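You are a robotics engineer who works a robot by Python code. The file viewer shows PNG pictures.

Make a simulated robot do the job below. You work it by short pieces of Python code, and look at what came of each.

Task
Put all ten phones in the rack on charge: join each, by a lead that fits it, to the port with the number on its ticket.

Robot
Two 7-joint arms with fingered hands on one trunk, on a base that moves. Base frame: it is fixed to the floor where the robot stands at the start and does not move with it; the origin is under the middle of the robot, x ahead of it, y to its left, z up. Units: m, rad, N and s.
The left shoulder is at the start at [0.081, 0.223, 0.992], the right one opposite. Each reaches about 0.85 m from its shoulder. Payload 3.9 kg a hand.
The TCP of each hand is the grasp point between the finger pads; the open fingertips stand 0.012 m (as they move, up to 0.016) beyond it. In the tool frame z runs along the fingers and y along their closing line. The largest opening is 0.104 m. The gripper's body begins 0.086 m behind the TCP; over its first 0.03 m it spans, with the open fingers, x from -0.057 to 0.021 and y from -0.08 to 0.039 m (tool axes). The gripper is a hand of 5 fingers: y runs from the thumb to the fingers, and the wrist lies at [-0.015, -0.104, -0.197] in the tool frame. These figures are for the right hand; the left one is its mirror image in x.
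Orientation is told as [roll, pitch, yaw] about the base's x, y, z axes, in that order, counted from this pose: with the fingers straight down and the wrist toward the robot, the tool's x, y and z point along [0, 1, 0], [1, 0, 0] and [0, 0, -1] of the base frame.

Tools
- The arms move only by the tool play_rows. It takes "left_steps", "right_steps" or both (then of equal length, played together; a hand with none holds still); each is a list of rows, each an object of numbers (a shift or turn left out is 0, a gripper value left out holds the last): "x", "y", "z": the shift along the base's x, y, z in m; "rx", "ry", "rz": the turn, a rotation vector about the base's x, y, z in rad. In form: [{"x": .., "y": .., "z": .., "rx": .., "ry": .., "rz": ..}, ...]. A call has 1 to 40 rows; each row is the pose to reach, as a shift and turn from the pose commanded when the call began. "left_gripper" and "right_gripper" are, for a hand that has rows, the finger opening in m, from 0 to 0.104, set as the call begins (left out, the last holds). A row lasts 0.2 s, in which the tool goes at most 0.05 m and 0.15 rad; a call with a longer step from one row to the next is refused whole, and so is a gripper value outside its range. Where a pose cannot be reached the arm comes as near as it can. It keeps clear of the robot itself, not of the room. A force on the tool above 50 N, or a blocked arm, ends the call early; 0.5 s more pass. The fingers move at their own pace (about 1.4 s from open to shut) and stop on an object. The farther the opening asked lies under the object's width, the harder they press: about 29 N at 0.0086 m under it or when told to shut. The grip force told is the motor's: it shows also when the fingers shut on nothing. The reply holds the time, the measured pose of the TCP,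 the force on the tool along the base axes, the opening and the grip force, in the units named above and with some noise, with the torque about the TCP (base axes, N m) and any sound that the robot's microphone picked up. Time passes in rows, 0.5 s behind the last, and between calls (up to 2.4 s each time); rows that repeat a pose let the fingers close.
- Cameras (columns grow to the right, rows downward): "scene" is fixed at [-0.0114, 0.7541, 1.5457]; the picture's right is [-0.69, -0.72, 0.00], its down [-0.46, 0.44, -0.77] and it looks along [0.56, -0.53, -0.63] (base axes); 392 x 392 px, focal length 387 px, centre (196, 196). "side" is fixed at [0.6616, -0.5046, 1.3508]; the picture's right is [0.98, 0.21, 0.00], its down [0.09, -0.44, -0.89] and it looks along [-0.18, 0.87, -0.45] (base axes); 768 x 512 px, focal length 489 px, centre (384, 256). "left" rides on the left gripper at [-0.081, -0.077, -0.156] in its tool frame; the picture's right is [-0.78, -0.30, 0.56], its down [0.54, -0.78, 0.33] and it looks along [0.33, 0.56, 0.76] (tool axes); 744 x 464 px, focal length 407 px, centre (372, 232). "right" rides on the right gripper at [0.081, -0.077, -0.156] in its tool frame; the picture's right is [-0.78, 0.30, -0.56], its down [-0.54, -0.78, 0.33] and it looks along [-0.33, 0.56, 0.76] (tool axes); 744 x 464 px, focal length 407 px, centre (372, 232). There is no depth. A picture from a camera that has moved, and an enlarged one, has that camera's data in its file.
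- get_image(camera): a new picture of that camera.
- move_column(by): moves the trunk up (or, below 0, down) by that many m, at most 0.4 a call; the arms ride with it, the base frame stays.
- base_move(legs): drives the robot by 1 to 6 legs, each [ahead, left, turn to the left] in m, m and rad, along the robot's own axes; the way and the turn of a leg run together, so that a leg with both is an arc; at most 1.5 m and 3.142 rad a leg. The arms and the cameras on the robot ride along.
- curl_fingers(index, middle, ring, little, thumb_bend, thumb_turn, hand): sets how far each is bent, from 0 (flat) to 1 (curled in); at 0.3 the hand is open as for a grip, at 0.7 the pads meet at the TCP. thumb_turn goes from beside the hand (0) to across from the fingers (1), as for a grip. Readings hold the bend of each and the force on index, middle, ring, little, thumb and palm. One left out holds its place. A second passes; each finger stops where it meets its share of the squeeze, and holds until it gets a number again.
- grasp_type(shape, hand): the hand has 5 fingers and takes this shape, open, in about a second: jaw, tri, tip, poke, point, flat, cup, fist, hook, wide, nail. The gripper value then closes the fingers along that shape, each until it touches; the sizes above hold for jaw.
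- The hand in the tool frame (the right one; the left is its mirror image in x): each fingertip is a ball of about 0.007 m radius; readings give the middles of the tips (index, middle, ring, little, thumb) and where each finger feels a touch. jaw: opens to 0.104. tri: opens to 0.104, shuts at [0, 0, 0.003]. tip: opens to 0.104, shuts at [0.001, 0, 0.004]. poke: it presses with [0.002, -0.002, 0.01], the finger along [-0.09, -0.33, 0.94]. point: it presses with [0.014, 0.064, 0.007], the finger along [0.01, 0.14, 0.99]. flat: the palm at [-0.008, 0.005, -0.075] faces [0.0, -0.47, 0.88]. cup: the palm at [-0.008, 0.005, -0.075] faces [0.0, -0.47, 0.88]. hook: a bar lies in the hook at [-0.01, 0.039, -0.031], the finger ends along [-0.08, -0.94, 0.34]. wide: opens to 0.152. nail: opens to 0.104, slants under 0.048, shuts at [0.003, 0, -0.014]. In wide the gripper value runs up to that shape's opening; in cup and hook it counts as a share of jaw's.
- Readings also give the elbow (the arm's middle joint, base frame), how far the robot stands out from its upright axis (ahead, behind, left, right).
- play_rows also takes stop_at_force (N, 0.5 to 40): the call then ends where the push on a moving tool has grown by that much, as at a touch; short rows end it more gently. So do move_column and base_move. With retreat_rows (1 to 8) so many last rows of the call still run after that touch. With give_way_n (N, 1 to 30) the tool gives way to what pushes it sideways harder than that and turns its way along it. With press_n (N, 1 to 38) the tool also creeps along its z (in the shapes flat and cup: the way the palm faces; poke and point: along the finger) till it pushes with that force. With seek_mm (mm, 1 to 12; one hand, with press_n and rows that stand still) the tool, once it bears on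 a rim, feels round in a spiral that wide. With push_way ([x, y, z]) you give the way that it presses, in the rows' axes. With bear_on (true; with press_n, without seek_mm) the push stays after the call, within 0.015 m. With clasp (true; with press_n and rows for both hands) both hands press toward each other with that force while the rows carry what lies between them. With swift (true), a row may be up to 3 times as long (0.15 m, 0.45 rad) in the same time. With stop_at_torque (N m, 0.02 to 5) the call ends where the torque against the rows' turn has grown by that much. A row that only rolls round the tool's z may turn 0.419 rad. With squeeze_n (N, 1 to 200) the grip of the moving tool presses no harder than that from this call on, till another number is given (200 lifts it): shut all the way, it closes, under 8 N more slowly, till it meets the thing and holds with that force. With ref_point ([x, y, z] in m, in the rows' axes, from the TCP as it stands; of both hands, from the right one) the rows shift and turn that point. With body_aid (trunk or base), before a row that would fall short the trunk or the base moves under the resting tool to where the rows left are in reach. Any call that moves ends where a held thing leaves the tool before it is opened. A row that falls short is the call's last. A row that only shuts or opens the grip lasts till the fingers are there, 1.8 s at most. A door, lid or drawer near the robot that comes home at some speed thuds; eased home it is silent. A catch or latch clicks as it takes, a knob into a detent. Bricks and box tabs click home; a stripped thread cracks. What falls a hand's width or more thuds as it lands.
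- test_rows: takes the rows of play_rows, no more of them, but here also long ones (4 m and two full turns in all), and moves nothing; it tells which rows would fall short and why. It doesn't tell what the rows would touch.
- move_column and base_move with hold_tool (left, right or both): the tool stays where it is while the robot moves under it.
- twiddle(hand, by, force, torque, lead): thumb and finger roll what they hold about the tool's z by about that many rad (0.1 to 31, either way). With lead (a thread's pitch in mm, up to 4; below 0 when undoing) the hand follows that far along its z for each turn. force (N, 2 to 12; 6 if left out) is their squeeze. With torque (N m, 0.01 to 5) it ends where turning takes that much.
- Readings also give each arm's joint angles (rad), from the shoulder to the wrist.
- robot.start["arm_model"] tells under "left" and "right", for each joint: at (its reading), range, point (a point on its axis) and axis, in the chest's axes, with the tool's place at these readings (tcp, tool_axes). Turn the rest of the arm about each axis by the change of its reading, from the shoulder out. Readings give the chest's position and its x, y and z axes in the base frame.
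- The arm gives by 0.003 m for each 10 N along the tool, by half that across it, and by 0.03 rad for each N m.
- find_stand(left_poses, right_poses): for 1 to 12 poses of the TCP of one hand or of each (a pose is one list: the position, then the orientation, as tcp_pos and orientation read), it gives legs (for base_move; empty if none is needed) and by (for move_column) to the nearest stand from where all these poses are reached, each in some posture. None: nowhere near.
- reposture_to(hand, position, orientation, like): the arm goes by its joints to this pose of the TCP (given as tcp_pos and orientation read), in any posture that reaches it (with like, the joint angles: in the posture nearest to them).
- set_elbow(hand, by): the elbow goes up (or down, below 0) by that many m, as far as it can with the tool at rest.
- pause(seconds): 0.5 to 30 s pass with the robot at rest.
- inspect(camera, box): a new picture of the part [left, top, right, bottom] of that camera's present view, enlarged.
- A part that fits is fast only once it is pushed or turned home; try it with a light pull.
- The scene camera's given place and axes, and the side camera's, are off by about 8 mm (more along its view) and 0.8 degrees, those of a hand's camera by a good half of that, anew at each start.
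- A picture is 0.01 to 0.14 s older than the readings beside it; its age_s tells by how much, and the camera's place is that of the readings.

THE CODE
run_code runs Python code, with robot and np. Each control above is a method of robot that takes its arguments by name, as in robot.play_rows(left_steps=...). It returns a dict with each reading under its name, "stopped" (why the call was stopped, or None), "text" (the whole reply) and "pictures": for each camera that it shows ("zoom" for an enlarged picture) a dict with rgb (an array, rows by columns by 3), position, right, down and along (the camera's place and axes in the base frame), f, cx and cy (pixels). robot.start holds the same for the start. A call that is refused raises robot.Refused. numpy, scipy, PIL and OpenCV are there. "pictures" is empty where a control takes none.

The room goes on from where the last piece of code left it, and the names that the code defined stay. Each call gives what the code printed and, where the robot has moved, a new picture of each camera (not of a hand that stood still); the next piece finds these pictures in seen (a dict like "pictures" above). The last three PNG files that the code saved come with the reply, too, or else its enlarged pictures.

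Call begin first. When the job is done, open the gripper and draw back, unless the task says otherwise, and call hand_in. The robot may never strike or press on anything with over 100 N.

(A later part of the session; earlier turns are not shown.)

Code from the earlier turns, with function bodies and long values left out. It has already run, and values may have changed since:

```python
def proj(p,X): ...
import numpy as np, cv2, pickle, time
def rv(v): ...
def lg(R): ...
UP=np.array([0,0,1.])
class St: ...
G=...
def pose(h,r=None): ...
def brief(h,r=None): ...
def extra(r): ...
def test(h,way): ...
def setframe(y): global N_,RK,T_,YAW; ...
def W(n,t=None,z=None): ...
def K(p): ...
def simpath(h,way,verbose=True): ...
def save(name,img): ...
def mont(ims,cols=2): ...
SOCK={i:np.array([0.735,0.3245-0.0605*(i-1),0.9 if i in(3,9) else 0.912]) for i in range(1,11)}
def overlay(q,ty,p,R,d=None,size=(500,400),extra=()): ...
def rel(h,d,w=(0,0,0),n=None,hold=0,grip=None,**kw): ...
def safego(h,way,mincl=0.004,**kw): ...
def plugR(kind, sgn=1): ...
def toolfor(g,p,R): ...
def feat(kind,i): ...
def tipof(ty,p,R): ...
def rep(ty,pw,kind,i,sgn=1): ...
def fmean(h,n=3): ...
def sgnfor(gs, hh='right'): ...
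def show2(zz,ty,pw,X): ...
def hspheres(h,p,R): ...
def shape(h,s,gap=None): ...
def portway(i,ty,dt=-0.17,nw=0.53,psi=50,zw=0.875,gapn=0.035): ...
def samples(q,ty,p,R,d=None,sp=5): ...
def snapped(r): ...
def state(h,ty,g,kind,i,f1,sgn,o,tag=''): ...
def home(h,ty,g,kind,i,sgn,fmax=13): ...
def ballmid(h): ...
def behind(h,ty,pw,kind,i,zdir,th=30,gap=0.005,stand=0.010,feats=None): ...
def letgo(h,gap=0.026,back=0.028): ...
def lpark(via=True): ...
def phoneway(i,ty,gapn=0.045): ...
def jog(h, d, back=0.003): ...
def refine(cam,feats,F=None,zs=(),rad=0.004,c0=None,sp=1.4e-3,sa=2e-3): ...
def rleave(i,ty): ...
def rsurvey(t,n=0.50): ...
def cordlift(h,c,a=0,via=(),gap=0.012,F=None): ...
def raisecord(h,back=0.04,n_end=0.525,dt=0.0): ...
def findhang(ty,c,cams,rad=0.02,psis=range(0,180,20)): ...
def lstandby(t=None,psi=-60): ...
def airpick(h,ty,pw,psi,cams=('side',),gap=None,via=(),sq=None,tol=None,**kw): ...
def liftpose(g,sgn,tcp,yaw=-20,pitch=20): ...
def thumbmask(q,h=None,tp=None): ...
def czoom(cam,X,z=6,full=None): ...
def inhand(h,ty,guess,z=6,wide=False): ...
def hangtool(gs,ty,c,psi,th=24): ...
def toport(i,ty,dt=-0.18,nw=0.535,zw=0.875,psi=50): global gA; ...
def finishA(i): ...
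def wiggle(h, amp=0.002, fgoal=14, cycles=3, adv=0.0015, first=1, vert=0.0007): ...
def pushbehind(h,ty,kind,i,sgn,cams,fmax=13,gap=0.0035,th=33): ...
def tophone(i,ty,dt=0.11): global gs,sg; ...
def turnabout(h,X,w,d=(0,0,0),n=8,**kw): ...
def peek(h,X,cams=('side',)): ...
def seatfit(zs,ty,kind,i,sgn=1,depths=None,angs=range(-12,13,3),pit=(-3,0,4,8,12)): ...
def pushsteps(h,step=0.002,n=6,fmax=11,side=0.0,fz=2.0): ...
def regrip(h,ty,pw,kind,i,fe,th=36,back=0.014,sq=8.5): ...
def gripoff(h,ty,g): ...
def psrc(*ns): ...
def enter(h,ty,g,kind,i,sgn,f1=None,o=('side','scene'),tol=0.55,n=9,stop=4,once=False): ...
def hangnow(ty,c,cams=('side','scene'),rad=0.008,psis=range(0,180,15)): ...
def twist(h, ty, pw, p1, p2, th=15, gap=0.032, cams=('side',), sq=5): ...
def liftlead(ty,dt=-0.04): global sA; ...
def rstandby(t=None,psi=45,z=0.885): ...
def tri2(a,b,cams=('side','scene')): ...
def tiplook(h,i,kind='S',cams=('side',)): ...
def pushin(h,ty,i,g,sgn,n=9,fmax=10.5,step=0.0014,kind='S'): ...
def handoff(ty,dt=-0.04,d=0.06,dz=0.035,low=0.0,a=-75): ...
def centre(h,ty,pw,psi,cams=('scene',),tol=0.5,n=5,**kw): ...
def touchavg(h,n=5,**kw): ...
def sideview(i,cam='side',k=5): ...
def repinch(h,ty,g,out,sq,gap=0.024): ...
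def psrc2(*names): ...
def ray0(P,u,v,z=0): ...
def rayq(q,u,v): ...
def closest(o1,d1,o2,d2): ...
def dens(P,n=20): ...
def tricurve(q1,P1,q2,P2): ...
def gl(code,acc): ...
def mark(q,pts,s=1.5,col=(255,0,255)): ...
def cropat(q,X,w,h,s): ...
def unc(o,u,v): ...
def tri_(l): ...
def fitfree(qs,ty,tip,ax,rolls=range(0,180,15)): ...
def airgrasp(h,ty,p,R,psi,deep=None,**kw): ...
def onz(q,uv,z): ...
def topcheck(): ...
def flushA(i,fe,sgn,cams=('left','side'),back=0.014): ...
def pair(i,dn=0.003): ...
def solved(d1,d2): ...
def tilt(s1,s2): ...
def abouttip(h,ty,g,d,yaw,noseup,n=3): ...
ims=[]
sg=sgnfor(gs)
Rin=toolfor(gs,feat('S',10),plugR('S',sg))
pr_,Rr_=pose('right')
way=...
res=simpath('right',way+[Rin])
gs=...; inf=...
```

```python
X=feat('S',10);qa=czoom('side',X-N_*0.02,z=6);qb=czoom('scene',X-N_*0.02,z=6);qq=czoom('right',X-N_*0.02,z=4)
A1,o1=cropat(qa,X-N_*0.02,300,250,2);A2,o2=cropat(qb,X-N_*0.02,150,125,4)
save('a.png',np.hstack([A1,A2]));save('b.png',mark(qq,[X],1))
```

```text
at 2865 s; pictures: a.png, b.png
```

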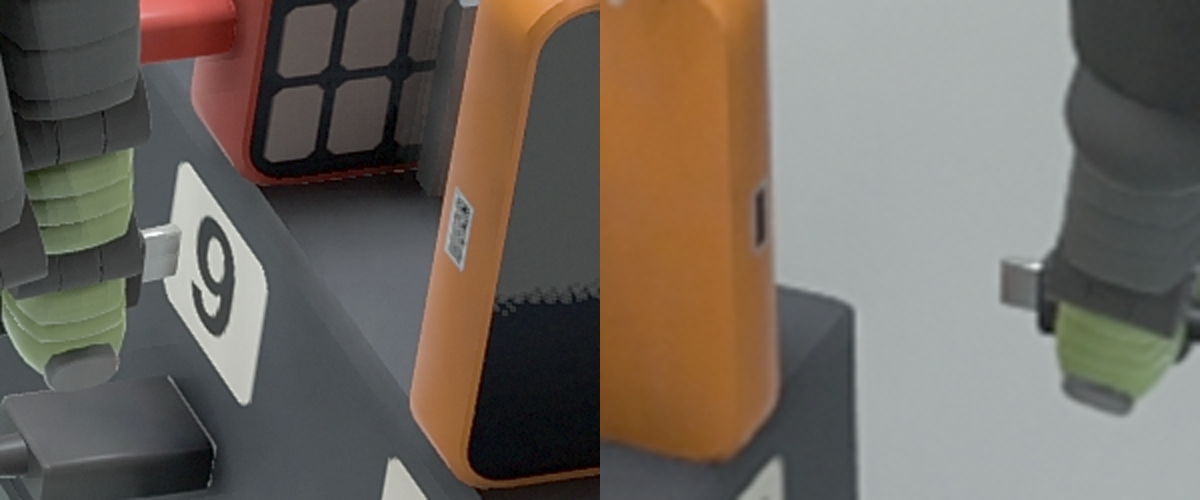

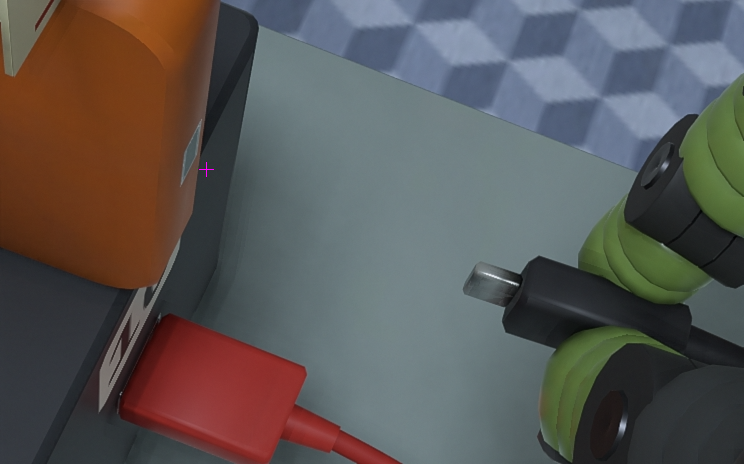

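```python
fe=[('S',10)]
gs,ok=enter('right','M',gs,'S',10,sg,f1=fe,o=('side','scene'),once=True,tol=0.5,n=3);print(ok,G.ent,gripoff('right','M',gs))
```

```text
0 [-56.4  -0.1   4.8] tip [-34.5   3.3   0.3] rpy [-0.8 -1.6  3.1] F [-0.3  0.  -0.1] ff 6.8 inl 0.95 ref 0 sl -0.7 lat 1.7 sc [7.5 7.4]
1 [-24.7  -3.1   4.7] tip [-4.9 -0.3 -1.1] rpy [-1.7  0.1 -1.3] F [-0.1  0.  -0.3] ff 7.4 inl 0.96 ref 0 sl 0.4 lat 1.2 sc [7.2 7.5]
2 [-24.1  -1.7   5.5] tip [-2.9  0.   0.4] rpy [-1.5 -0.1 -1.3] F [ 0.2 -0.2  0.2] ff 7.3 inl 0.95 ref 0 sl -0.3 lat 2.0 sc [7.1 7.5]
False (array([-2.933 ,  0.0338,  0.3864]), array([-1.5435, -0.059 , -1.3029]), array([ 0.1575, -0.1655,  0.19  ])) pinch 15.3 mm behind the front, plug 1.4 mm outward, theta 17, yaw -3
at 2872 s; pictures: scene, right, side, a.png
```

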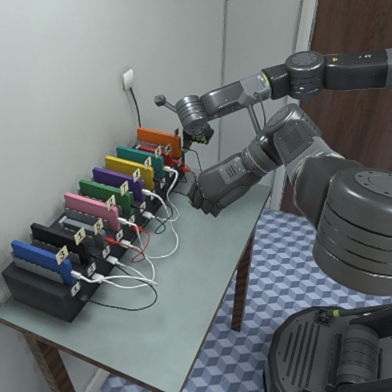

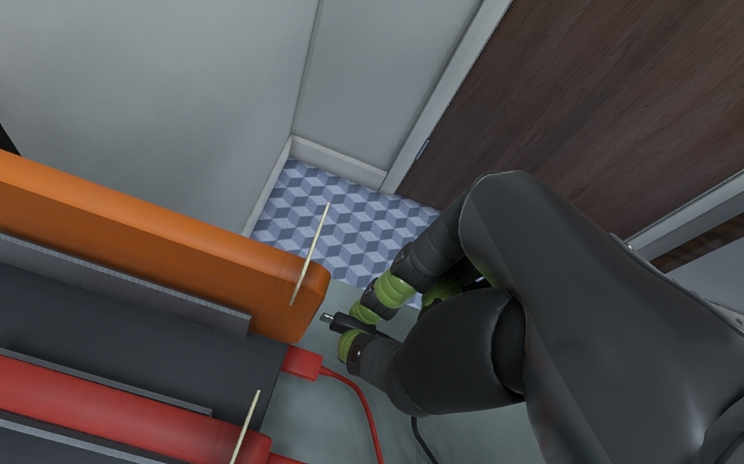

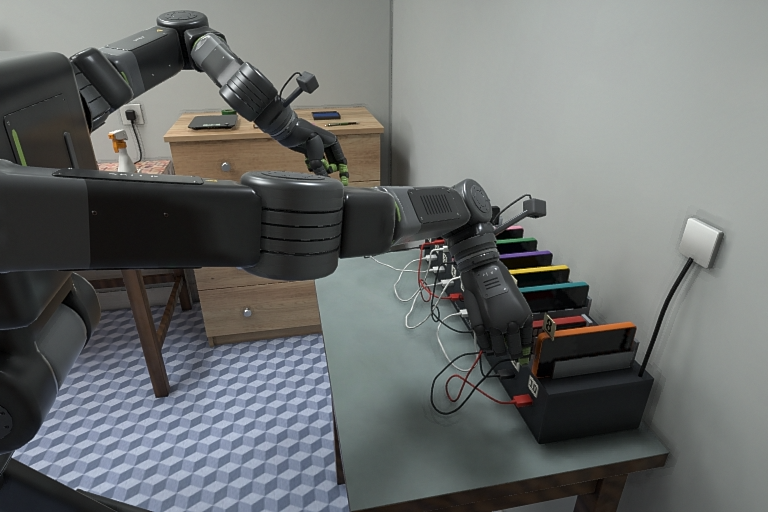

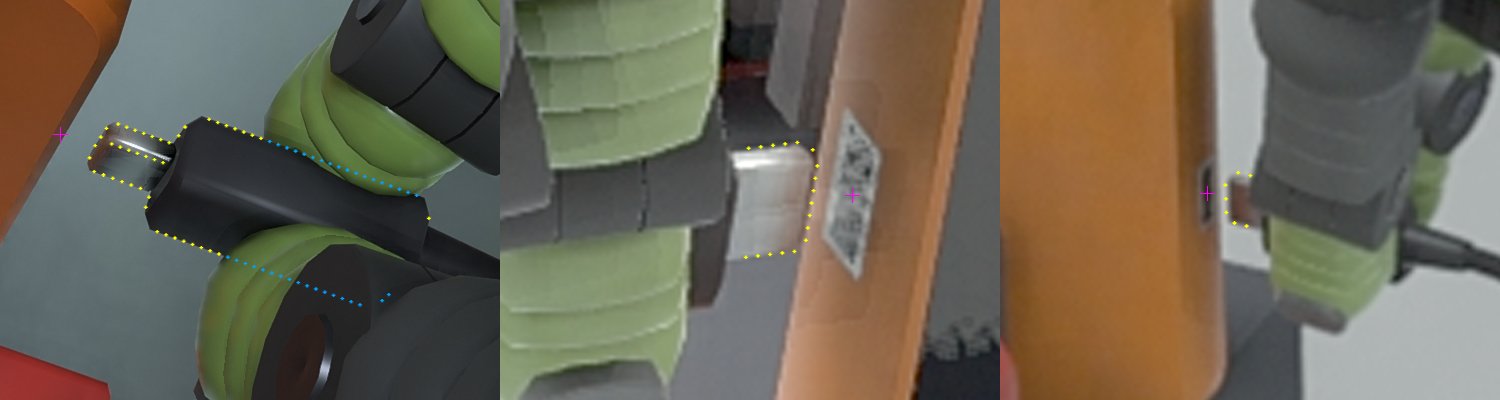

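```python
r=rel('right',W(0.0065,-0.0001,-0.0003),n=10,hold=1,stop_at_force=3.5,squeeze_n=7.5);print(extra(r))
pw,gs,e,w,F,inf=state('right','M',gs,'S',10,fe,sg,('side','scene'),'x');show2(G.last[2],'M',pw,feat('S',10));print(gripoff('right','M',gs),G.r['right_finger forces'],G.r['right_fingertips'][::4])
```

```text
[]
x tip [ 1.9 -0.2  0.5] rpy [0.4 0.2 0.6] F [-2.9 -0.6  0.2] ff 9.1 inl 1.00 ref 0 sl 0.0 lat 0.0 sc [0. 0.]
pinch 13.9 mm behind the front, plug 1.1 mm outward, theta 17, yaw -5 [9.1, 0.0, 0.1, 0.0, 8.4, 0.0] [[0.0005, 0.0052, 0.0055], [0.0001, -0.0097, 0.0042]]
at 2875 s; pictures: scene, right, side, a.png
```

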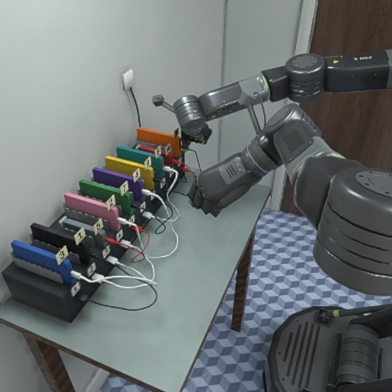

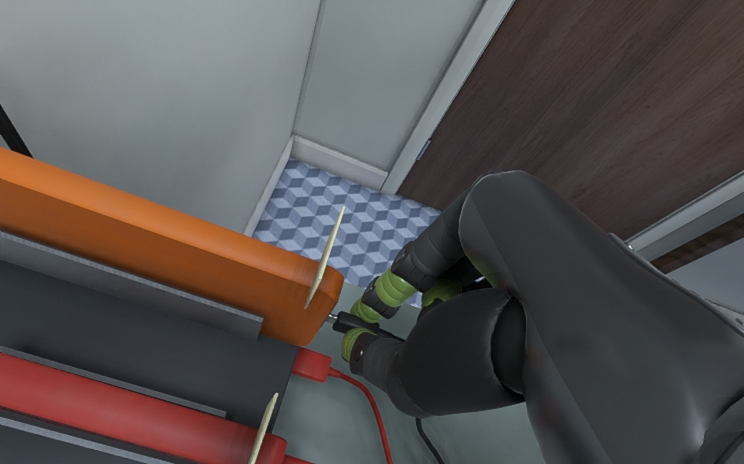

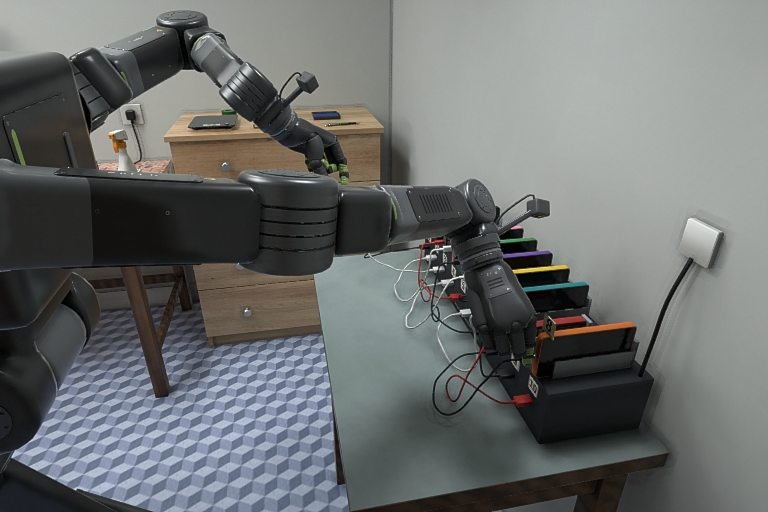

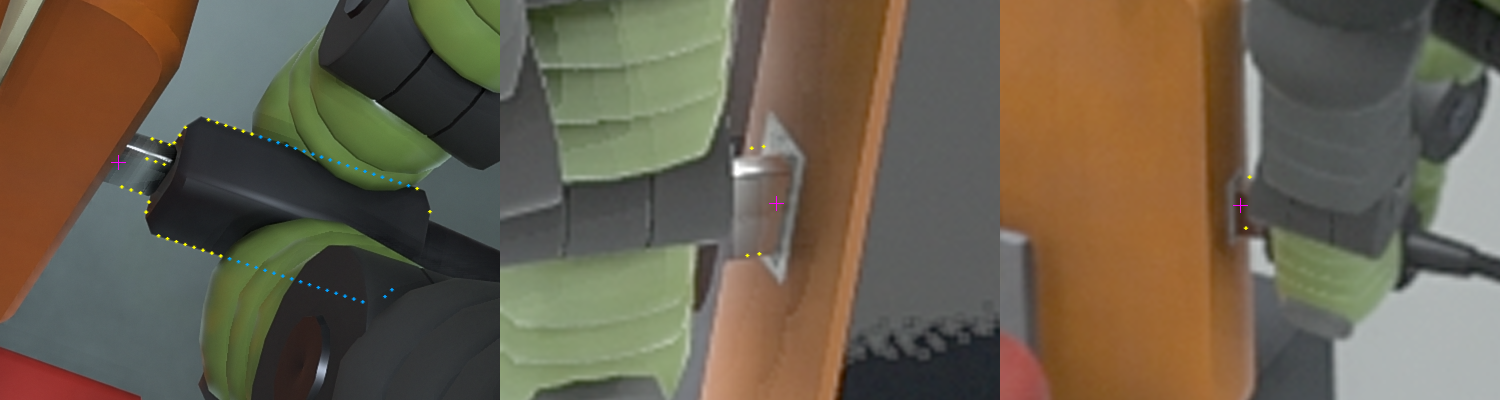

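```python
psrc2('rel','snapped','inhand','rleave','regrip','tiplook','state','show2','flushA','rsurvey')
```

```text
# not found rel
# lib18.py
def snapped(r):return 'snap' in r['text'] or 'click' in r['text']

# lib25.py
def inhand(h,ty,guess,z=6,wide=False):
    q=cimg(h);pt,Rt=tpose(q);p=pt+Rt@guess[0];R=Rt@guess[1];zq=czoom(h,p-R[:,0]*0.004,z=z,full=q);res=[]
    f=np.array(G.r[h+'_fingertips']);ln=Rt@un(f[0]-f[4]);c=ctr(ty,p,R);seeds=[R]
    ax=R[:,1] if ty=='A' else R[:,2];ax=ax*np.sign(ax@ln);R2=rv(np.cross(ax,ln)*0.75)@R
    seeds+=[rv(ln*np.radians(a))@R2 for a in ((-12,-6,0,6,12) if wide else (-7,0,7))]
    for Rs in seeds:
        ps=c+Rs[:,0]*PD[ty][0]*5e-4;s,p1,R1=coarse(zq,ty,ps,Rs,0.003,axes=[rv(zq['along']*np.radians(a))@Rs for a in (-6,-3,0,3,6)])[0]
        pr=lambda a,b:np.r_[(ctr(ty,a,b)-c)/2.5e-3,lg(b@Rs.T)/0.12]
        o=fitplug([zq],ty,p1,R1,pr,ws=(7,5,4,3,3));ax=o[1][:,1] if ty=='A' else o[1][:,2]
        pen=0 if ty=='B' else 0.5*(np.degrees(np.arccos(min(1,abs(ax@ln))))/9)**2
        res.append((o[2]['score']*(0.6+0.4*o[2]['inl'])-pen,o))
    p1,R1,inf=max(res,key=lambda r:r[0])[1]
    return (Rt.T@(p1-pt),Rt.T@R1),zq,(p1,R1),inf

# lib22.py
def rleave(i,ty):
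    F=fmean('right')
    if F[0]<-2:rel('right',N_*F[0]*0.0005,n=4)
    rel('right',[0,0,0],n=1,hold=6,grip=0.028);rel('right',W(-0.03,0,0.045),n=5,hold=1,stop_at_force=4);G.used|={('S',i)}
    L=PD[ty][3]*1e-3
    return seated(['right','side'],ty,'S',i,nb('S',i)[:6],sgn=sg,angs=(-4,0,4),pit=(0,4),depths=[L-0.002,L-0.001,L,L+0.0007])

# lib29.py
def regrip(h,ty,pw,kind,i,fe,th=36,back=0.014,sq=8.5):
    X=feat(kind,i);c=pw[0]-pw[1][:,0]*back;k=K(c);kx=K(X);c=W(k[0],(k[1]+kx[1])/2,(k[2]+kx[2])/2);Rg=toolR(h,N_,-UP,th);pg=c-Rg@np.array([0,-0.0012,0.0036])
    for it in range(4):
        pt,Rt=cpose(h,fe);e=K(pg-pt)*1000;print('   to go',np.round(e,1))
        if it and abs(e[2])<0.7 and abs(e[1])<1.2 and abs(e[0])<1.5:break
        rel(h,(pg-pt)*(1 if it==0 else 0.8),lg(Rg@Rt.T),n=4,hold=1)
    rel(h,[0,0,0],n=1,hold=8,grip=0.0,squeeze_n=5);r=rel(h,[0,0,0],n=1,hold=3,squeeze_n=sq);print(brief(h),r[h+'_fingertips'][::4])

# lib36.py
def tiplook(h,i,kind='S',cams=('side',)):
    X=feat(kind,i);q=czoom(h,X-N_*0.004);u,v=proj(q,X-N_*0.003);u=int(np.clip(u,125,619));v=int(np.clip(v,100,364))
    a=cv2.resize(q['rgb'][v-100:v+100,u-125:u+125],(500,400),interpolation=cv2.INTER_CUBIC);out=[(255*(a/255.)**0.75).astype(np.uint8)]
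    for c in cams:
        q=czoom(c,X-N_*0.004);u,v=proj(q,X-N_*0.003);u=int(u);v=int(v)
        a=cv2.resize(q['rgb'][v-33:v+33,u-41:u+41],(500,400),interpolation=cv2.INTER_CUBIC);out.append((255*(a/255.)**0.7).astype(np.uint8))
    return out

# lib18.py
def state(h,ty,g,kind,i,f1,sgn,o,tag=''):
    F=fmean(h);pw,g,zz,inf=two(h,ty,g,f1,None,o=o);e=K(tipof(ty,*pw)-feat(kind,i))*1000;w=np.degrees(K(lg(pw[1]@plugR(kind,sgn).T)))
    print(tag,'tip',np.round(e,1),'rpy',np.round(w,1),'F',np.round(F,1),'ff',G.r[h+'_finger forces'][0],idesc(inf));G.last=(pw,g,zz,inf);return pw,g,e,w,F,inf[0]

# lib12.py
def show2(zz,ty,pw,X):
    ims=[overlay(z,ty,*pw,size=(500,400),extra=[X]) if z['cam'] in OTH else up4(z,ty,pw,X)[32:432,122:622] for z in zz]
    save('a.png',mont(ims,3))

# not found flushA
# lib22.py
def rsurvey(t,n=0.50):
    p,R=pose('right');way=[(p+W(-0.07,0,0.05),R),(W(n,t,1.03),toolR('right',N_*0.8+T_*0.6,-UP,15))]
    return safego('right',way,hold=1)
at 2875 s; pictures: none, as the robot has not moved
```

```python
import inspect as _i
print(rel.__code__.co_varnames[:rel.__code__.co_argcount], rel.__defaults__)
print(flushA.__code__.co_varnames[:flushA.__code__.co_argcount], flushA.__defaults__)
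F=fmean('right');print(F)
gs,zq,pw,inf=inhand('right','M',gs)
w=np.degrees(K(lg(pw[1]@plugR('S',sg).T)));print(w,K(tipof('M',*pw)-feat('S',10))*1000)
save('a.png',mont(tiplook('right',10,cams=('side','scene')),3))
```

```text
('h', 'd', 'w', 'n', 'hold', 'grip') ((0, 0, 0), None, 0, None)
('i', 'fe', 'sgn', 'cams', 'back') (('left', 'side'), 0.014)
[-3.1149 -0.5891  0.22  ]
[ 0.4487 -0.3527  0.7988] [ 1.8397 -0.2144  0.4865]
at 2876 s; pictures: scene, side, a.png
```

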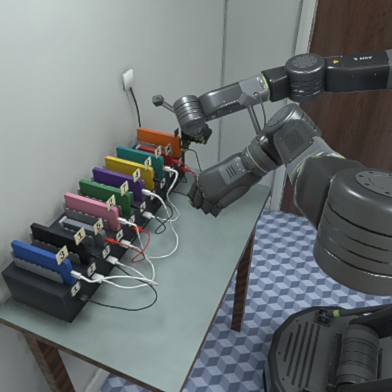

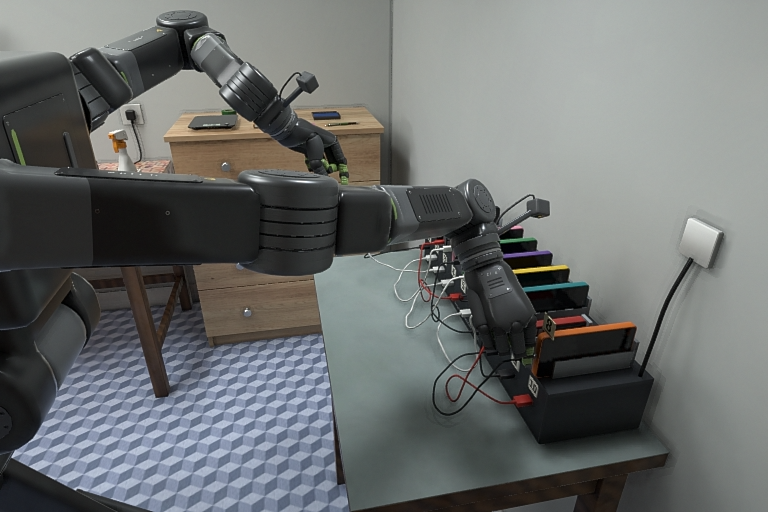

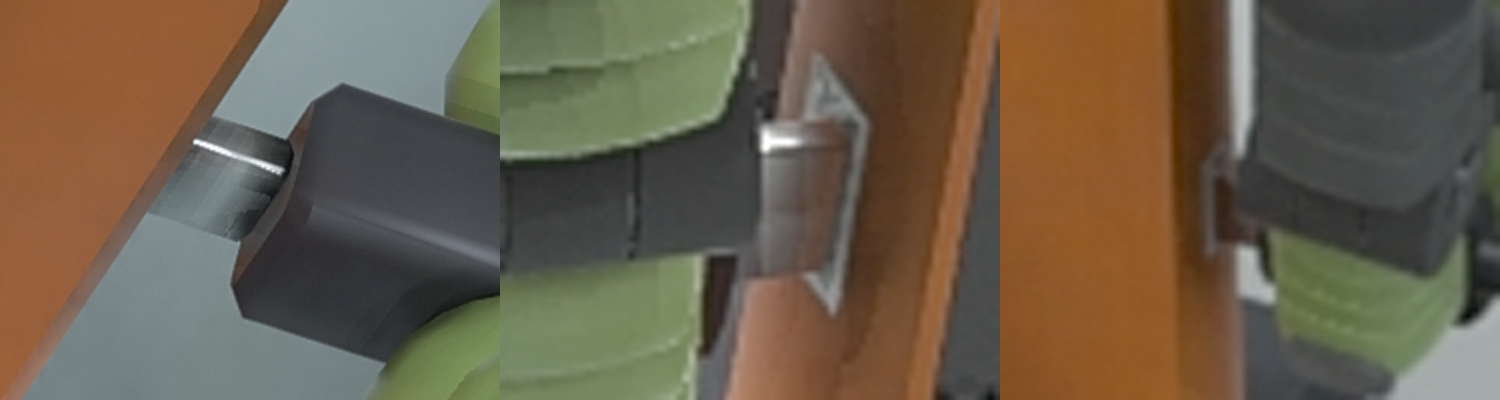

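```python
for it in range(4):
    r=rel('right',W(0.003,np.clip(w[2]*2e-4,-5e-4,5e-4),np.clip(-w[1]*2.2e-4,-7e-4,7e-4)),n=4,hold=2,squeeze_n=8.5)
    sn=snapped(r);F=K(np.array(r['right_force'])) if 'right_force' in r else fmean('right')
    gs,zq,pw,inf=inhand('right','M',gs)
    w=np.degrees(K(lg(pw[1]@plugR('S',sg).T)));e=K(tipof('M',*pw)-feat('S',10))*1000
    print(it,sn,np.round(F,1),np.round(w,1),np.round(e,1))
    if sn or F[0]<-9 or np.abs(w[1:]).max()>8:break
print(r['text'][-600:])
save('a.png',mont(tiplook('right',10,cams=('side','scene')),3))
```

```text
0 False [-6.4 -0.6  0.5] [1.5 2.  3.7] [3.7 0.2 0.6]
1 False [-8.2 -0.7  0. ] [ 0.8 -1.1  3.4] [ 3.4 -0.1  1.2]
  ! ['heard: snap']
2 True [-8.1 -0.6  0.8] [ 1.3  5.8 -2.3] [ 6.1  0.2 -1.4]
033, -0.065], [-0.0372, -0.0055, -0.0703], [0.0007, -0.0093, 0.0027]]
right_touch: [[0.0014, 0.0021, 0.0053], -, -, -, [0.0004, -0.0036, 0.0028]]
right_joint angles: [1.396, -0.216, -1.778, 0.337, -2.166, 1.588, -0.759]
right_elbow: [0.4655, -0.0733, 1.1657]
right joints allow a turn about the tool's z of: [0.0, -2.443]
trunk travel left (down, up): [-0.34, 0.051]
robot x, y, heading: [0.1154, -0.0794, 0.403]
stands out: [0.657, 0.342, 0.58, 0.286]
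chest position: [0.0894, -0.0858, 1.2267]
chest axes: [[0.9199, 0.3921, -0.0107], [-0.3921, 0.9199, -0.0017], [0.0092, 0.0058, 0.9999]]
heard: snap
at 2882 s; pictures: scene, right, side, a.png
```

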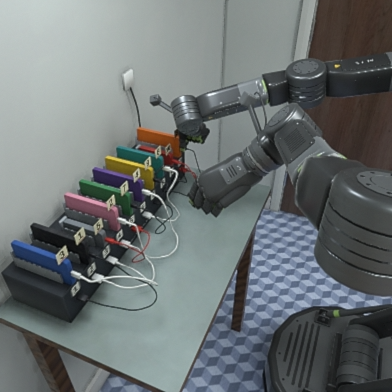

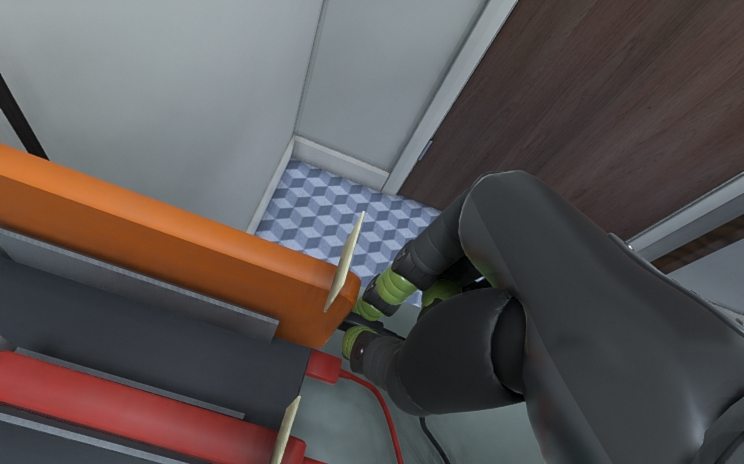

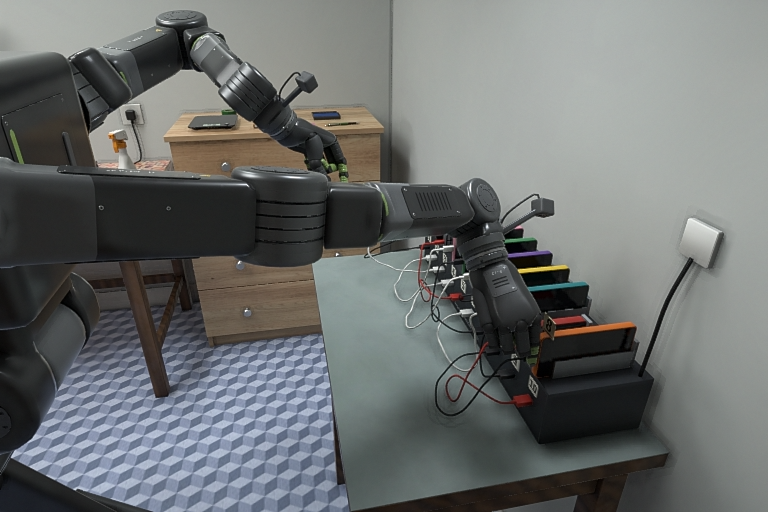

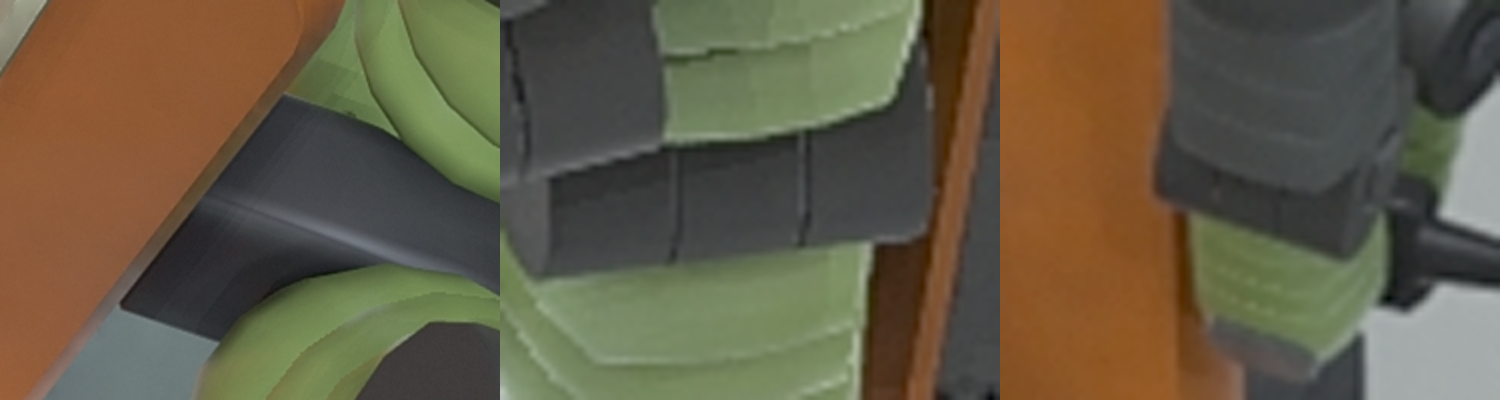

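```python
pw=rleave(10,'M')
print(brief('right'))
```

```text
refine kept ([], 0, None)
seated? tip n,t,z [ 6.8 -0.5  0.3]  roll,pitchdown,yaw [ 1.7  0.1 -1.2] of 5.5 inl 0.96 score 14.0
right p=[0.7217 0.0633 0.9614] o=[ 0.294 -0.031 -1.252] F=[0.7, 0.3, 0.5] gap=0.0297 grip=0.0 ff=[0.0, 0.0, 0.1, 0.0, 0.1, 0.0] q=[1.504, 0.014, -1.744, 0.873, -2.122, 1.801, -0.546] stop=None
at 2889 s; pictures: scene, right, side, a.png
```

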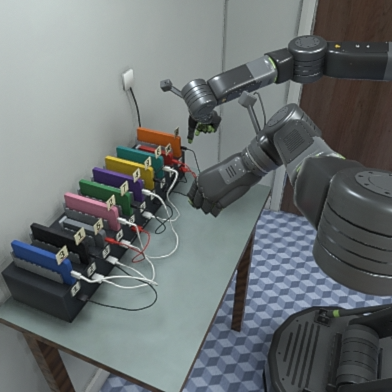

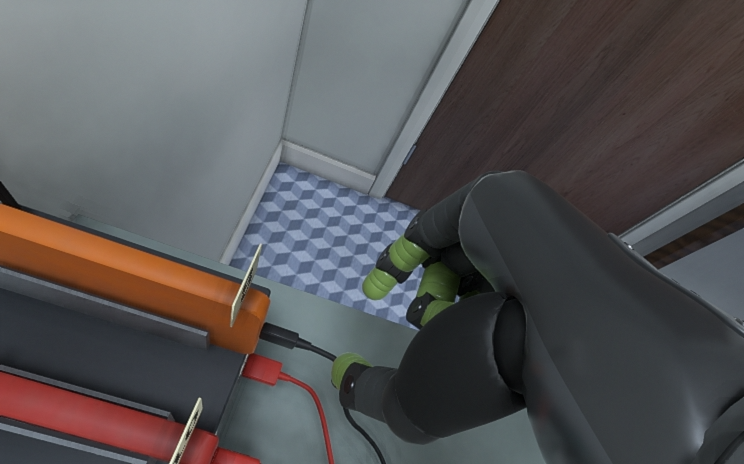

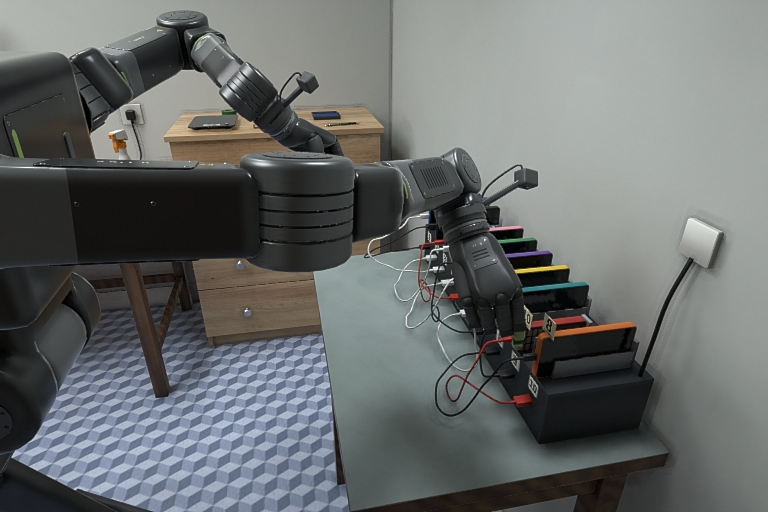

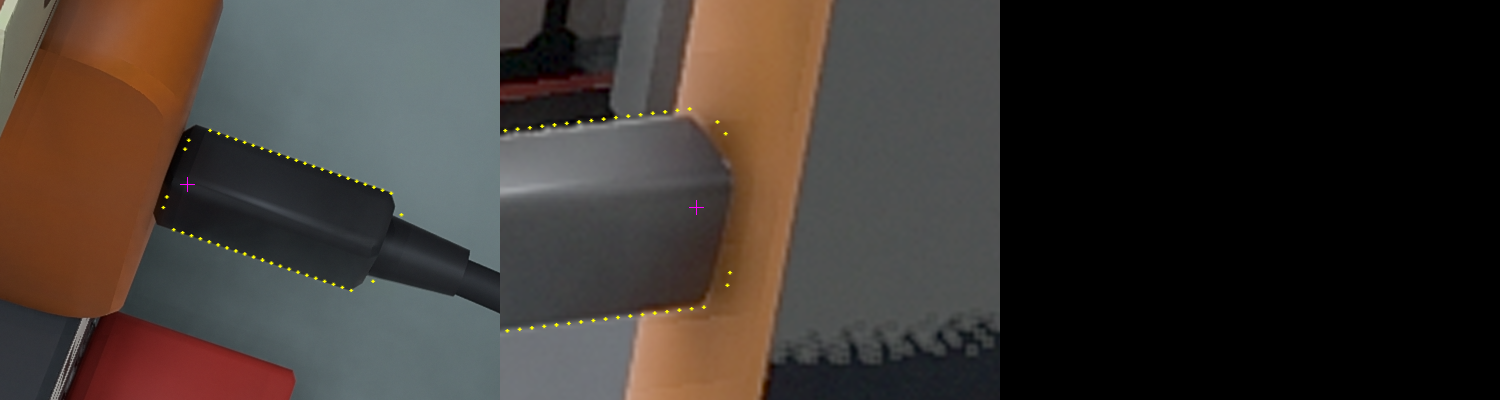

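```python
G.clip=None
psrc2('lpark','safego','baseto','czoom','cropat','behind','letgo','seated','toolR')
r=rsurvey(-0.2,0.45)
print(brief('right'));print(brief('left'))
```

```text
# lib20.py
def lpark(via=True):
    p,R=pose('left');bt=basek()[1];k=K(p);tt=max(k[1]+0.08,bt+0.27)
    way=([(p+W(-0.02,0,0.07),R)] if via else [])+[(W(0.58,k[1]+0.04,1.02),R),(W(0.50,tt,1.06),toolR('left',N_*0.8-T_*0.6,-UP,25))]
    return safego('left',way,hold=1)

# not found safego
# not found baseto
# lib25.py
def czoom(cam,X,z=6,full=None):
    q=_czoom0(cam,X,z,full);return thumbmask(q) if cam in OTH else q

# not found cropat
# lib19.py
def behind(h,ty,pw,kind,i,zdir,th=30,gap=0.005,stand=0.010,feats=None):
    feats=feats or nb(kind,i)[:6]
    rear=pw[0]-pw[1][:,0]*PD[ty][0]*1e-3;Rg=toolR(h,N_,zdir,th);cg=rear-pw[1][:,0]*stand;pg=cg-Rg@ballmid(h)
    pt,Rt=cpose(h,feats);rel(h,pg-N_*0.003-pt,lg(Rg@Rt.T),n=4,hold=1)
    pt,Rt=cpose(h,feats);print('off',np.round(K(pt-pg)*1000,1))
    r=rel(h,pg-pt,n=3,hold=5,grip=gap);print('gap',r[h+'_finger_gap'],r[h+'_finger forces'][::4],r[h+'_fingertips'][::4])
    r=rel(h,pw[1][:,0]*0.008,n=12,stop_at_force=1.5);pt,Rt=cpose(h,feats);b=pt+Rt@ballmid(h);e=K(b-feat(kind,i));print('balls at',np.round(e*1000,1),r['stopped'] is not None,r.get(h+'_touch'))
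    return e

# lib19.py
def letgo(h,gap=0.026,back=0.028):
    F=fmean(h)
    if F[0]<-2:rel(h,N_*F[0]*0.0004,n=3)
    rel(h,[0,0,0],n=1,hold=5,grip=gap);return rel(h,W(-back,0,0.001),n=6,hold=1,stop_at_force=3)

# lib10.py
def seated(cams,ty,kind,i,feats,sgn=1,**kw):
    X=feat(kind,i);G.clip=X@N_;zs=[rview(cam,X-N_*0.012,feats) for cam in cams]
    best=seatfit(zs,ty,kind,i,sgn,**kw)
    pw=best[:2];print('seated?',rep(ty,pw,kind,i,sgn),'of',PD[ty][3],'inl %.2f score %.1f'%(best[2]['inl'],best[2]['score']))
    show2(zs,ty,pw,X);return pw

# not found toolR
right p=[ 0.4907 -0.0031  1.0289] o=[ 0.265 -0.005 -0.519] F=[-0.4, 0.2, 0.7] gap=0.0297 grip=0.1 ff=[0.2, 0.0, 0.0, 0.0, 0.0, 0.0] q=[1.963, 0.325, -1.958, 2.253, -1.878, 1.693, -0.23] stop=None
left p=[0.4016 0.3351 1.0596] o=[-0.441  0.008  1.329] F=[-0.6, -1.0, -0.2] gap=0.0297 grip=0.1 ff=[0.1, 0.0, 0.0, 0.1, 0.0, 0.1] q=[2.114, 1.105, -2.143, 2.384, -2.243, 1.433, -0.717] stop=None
at 2892 s; pictures: scene, right, side
```

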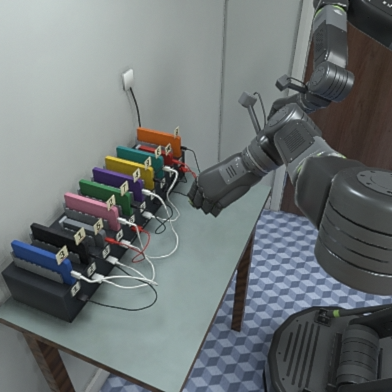

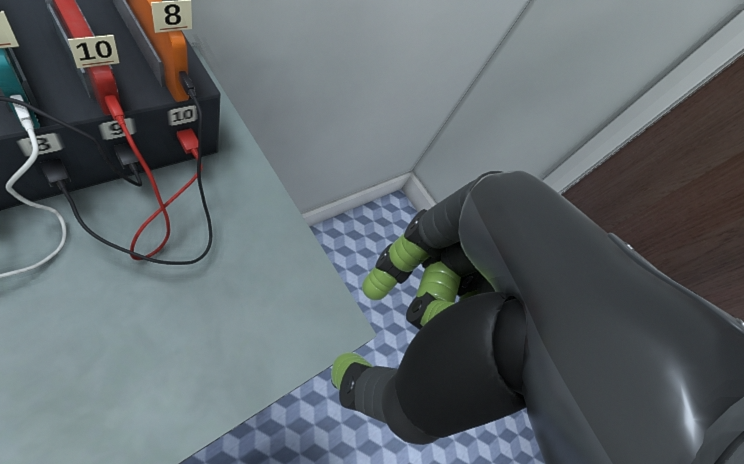

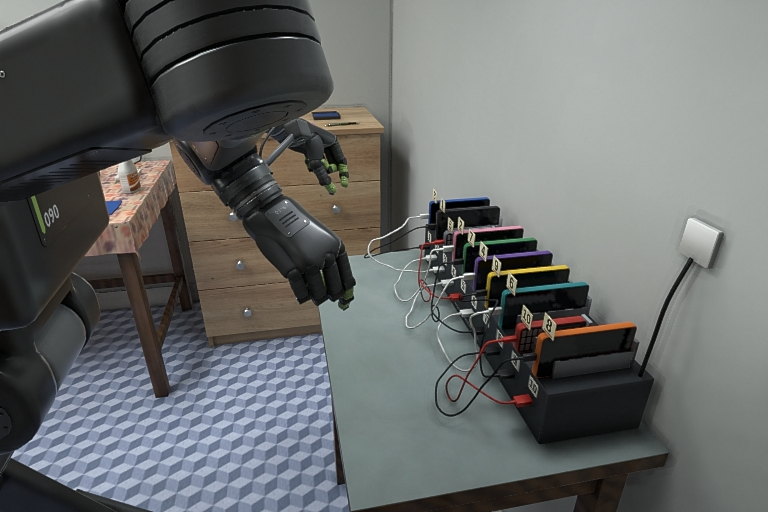

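```python
import PIL.Image as PI
q=robot.inspect(camera='side',box=[400,190,656,430])['pictures']['zoom'];print(q['rgb'].shape)
PI.fromarray(q['rgb']).save('a.png')
q=robot.inspect(camera='scene',box=[20,190,170,330])['pictures']['zoom'];print(q['rgb'].shape)
a=q['rgb']
q=robot.inspect(camera='scene',box=[90,120,220,245])['pictures']['zoom'];b=q['rgb']
save('b.png',mont([cv2.resize(a,(784,732),interpolation=cv2.INTER_CUBIC),cv2.resize(b,(784,732),interpolation=cv2.INTER_CUBIC)],2))
import glob
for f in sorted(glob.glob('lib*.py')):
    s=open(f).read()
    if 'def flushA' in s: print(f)
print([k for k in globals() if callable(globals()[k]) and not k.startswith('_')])
```

```text
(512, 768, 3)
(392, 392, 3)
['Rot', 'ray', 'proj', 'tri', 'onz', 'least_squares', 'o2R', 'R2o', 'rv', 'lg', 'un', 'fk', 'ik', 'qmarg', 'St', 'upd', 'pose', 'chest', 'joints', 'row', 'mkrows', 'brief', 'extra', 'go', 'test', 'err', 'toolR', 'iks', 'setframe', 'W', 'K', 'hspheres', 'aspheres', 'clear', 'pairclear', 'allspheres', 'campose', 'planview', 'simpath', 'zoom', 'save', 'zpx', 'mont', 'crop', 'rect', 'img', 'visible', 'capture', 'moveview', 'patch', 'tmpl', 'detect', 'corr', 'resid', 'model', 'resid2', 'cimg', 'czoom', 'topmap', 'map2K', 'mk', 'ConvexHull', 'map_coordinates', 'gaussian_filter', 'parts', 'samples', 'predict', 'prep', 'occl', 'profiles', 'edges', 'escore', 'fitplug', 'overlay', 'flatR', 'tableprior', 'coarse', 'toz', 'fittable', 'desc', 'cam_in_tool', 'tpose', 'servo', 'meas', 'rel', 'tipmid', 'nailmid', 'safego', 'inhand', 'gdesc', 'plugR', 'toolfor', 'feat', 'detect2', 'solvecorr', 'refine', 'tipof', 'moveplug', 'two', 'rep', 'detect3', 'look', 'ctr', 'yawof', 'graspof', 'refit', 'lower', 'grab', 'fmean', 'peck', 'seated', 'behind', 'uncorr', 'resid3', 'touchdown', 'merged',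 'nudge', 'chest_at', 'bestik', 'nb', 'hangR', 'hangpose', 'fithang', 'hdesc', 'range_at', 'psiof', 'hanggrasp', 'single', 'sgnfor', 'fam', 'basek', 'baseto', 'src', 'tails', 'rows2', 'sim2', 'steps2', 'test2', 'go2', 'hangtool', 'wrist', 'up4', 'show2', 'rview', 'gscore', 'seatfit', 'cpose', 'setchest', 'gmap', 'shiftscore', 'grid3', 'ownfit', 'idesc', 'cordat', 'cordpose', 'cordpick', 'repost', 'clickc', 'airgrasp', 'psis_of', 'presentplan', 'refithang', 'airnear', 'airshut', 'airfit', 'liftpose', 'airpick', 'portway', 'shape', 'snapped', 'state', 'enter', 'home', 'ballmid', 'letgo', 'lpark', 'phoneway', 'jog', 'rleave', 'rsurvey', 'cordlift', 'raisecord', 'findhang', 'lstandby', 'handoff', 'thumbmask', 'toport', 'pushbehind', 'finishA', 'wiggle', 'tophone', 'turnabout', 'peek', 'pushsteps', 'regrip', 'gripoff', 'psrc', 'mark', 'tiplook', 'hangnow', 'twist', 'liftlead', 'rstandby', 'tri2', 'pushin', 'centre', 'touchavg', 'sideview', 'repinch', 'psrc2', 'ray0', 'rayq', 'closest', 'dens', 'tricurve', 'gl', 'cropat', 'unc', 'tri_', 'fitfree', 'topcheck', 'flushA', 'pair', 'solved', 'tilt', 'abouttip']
at 2892 s; pictures: a.png, b.png
```

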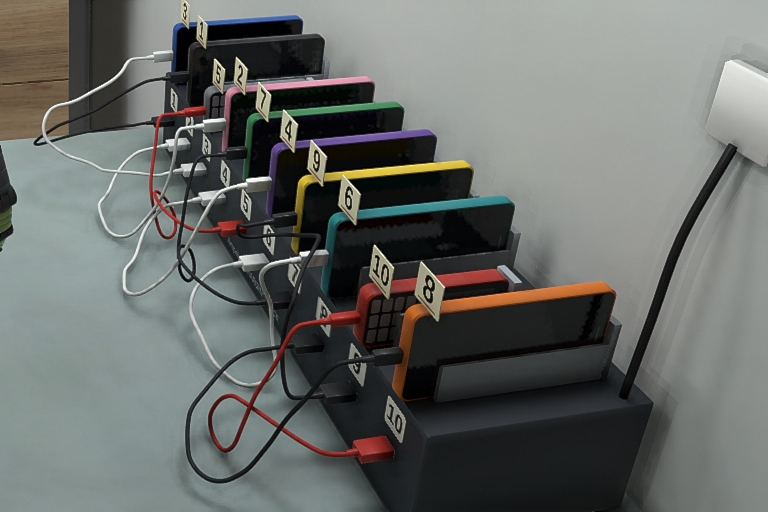

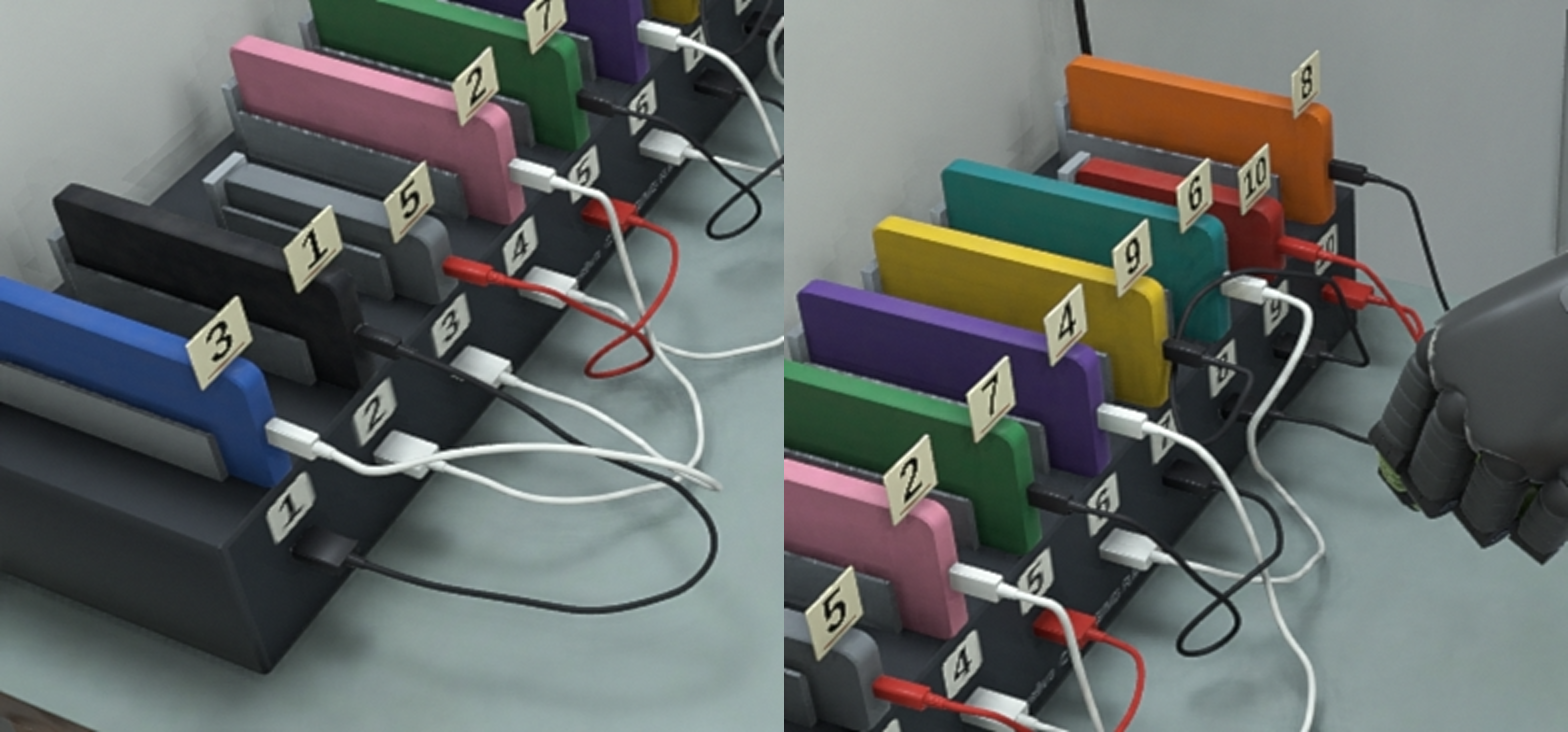

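```python
def tile(cam,kind,i,hw=26,hh=20,size=(300,230),g=0.7):
    X=feat(kind,i)-N_*0.004;q=czoom(cam,X);u,v=proj(q,X);u=int(u);v=int(v)
    s=q['f']/np.linalg.norm(X-np.array(q['position']))*0.016
    hw=int(s);hh=int(s*230/300)
    H,Wd=q['rgb'].shape[:2];u=int(np.clip(u,hw,Wd-hw));v=int(np.clip(v,hh,H-hh))
    a=cv2.resize(q['rgb'][v-hh:v+hh,u-hw:u+hw],size,interpolation=cv2.INTER_CUBIC);a=(255*(a/255.)**g).astype(np.uint8).copy()
    cv2.putText(a,'%s%d'%(kind,i),(4,20),cv2.FONT_HERSHEY_SIMPLEX,0.7,(255,255,0),2);return a
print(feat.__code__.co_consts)
save('a.png',mont([tile('side',k,i) for k in 'AS' for i in range(1,11)] if False else [tile('side','S',i) for i in range(1,11)]+[tile('side','P',i) for i in range(1,11)],5))
save('b.png',mont([tile('scene','S',i) for i in range(1,11)]+[tile('scene','P',i) for i in range(1,11)],5))
```

```text
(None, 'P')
at 2892 s; pictures: a.png, b.png
```

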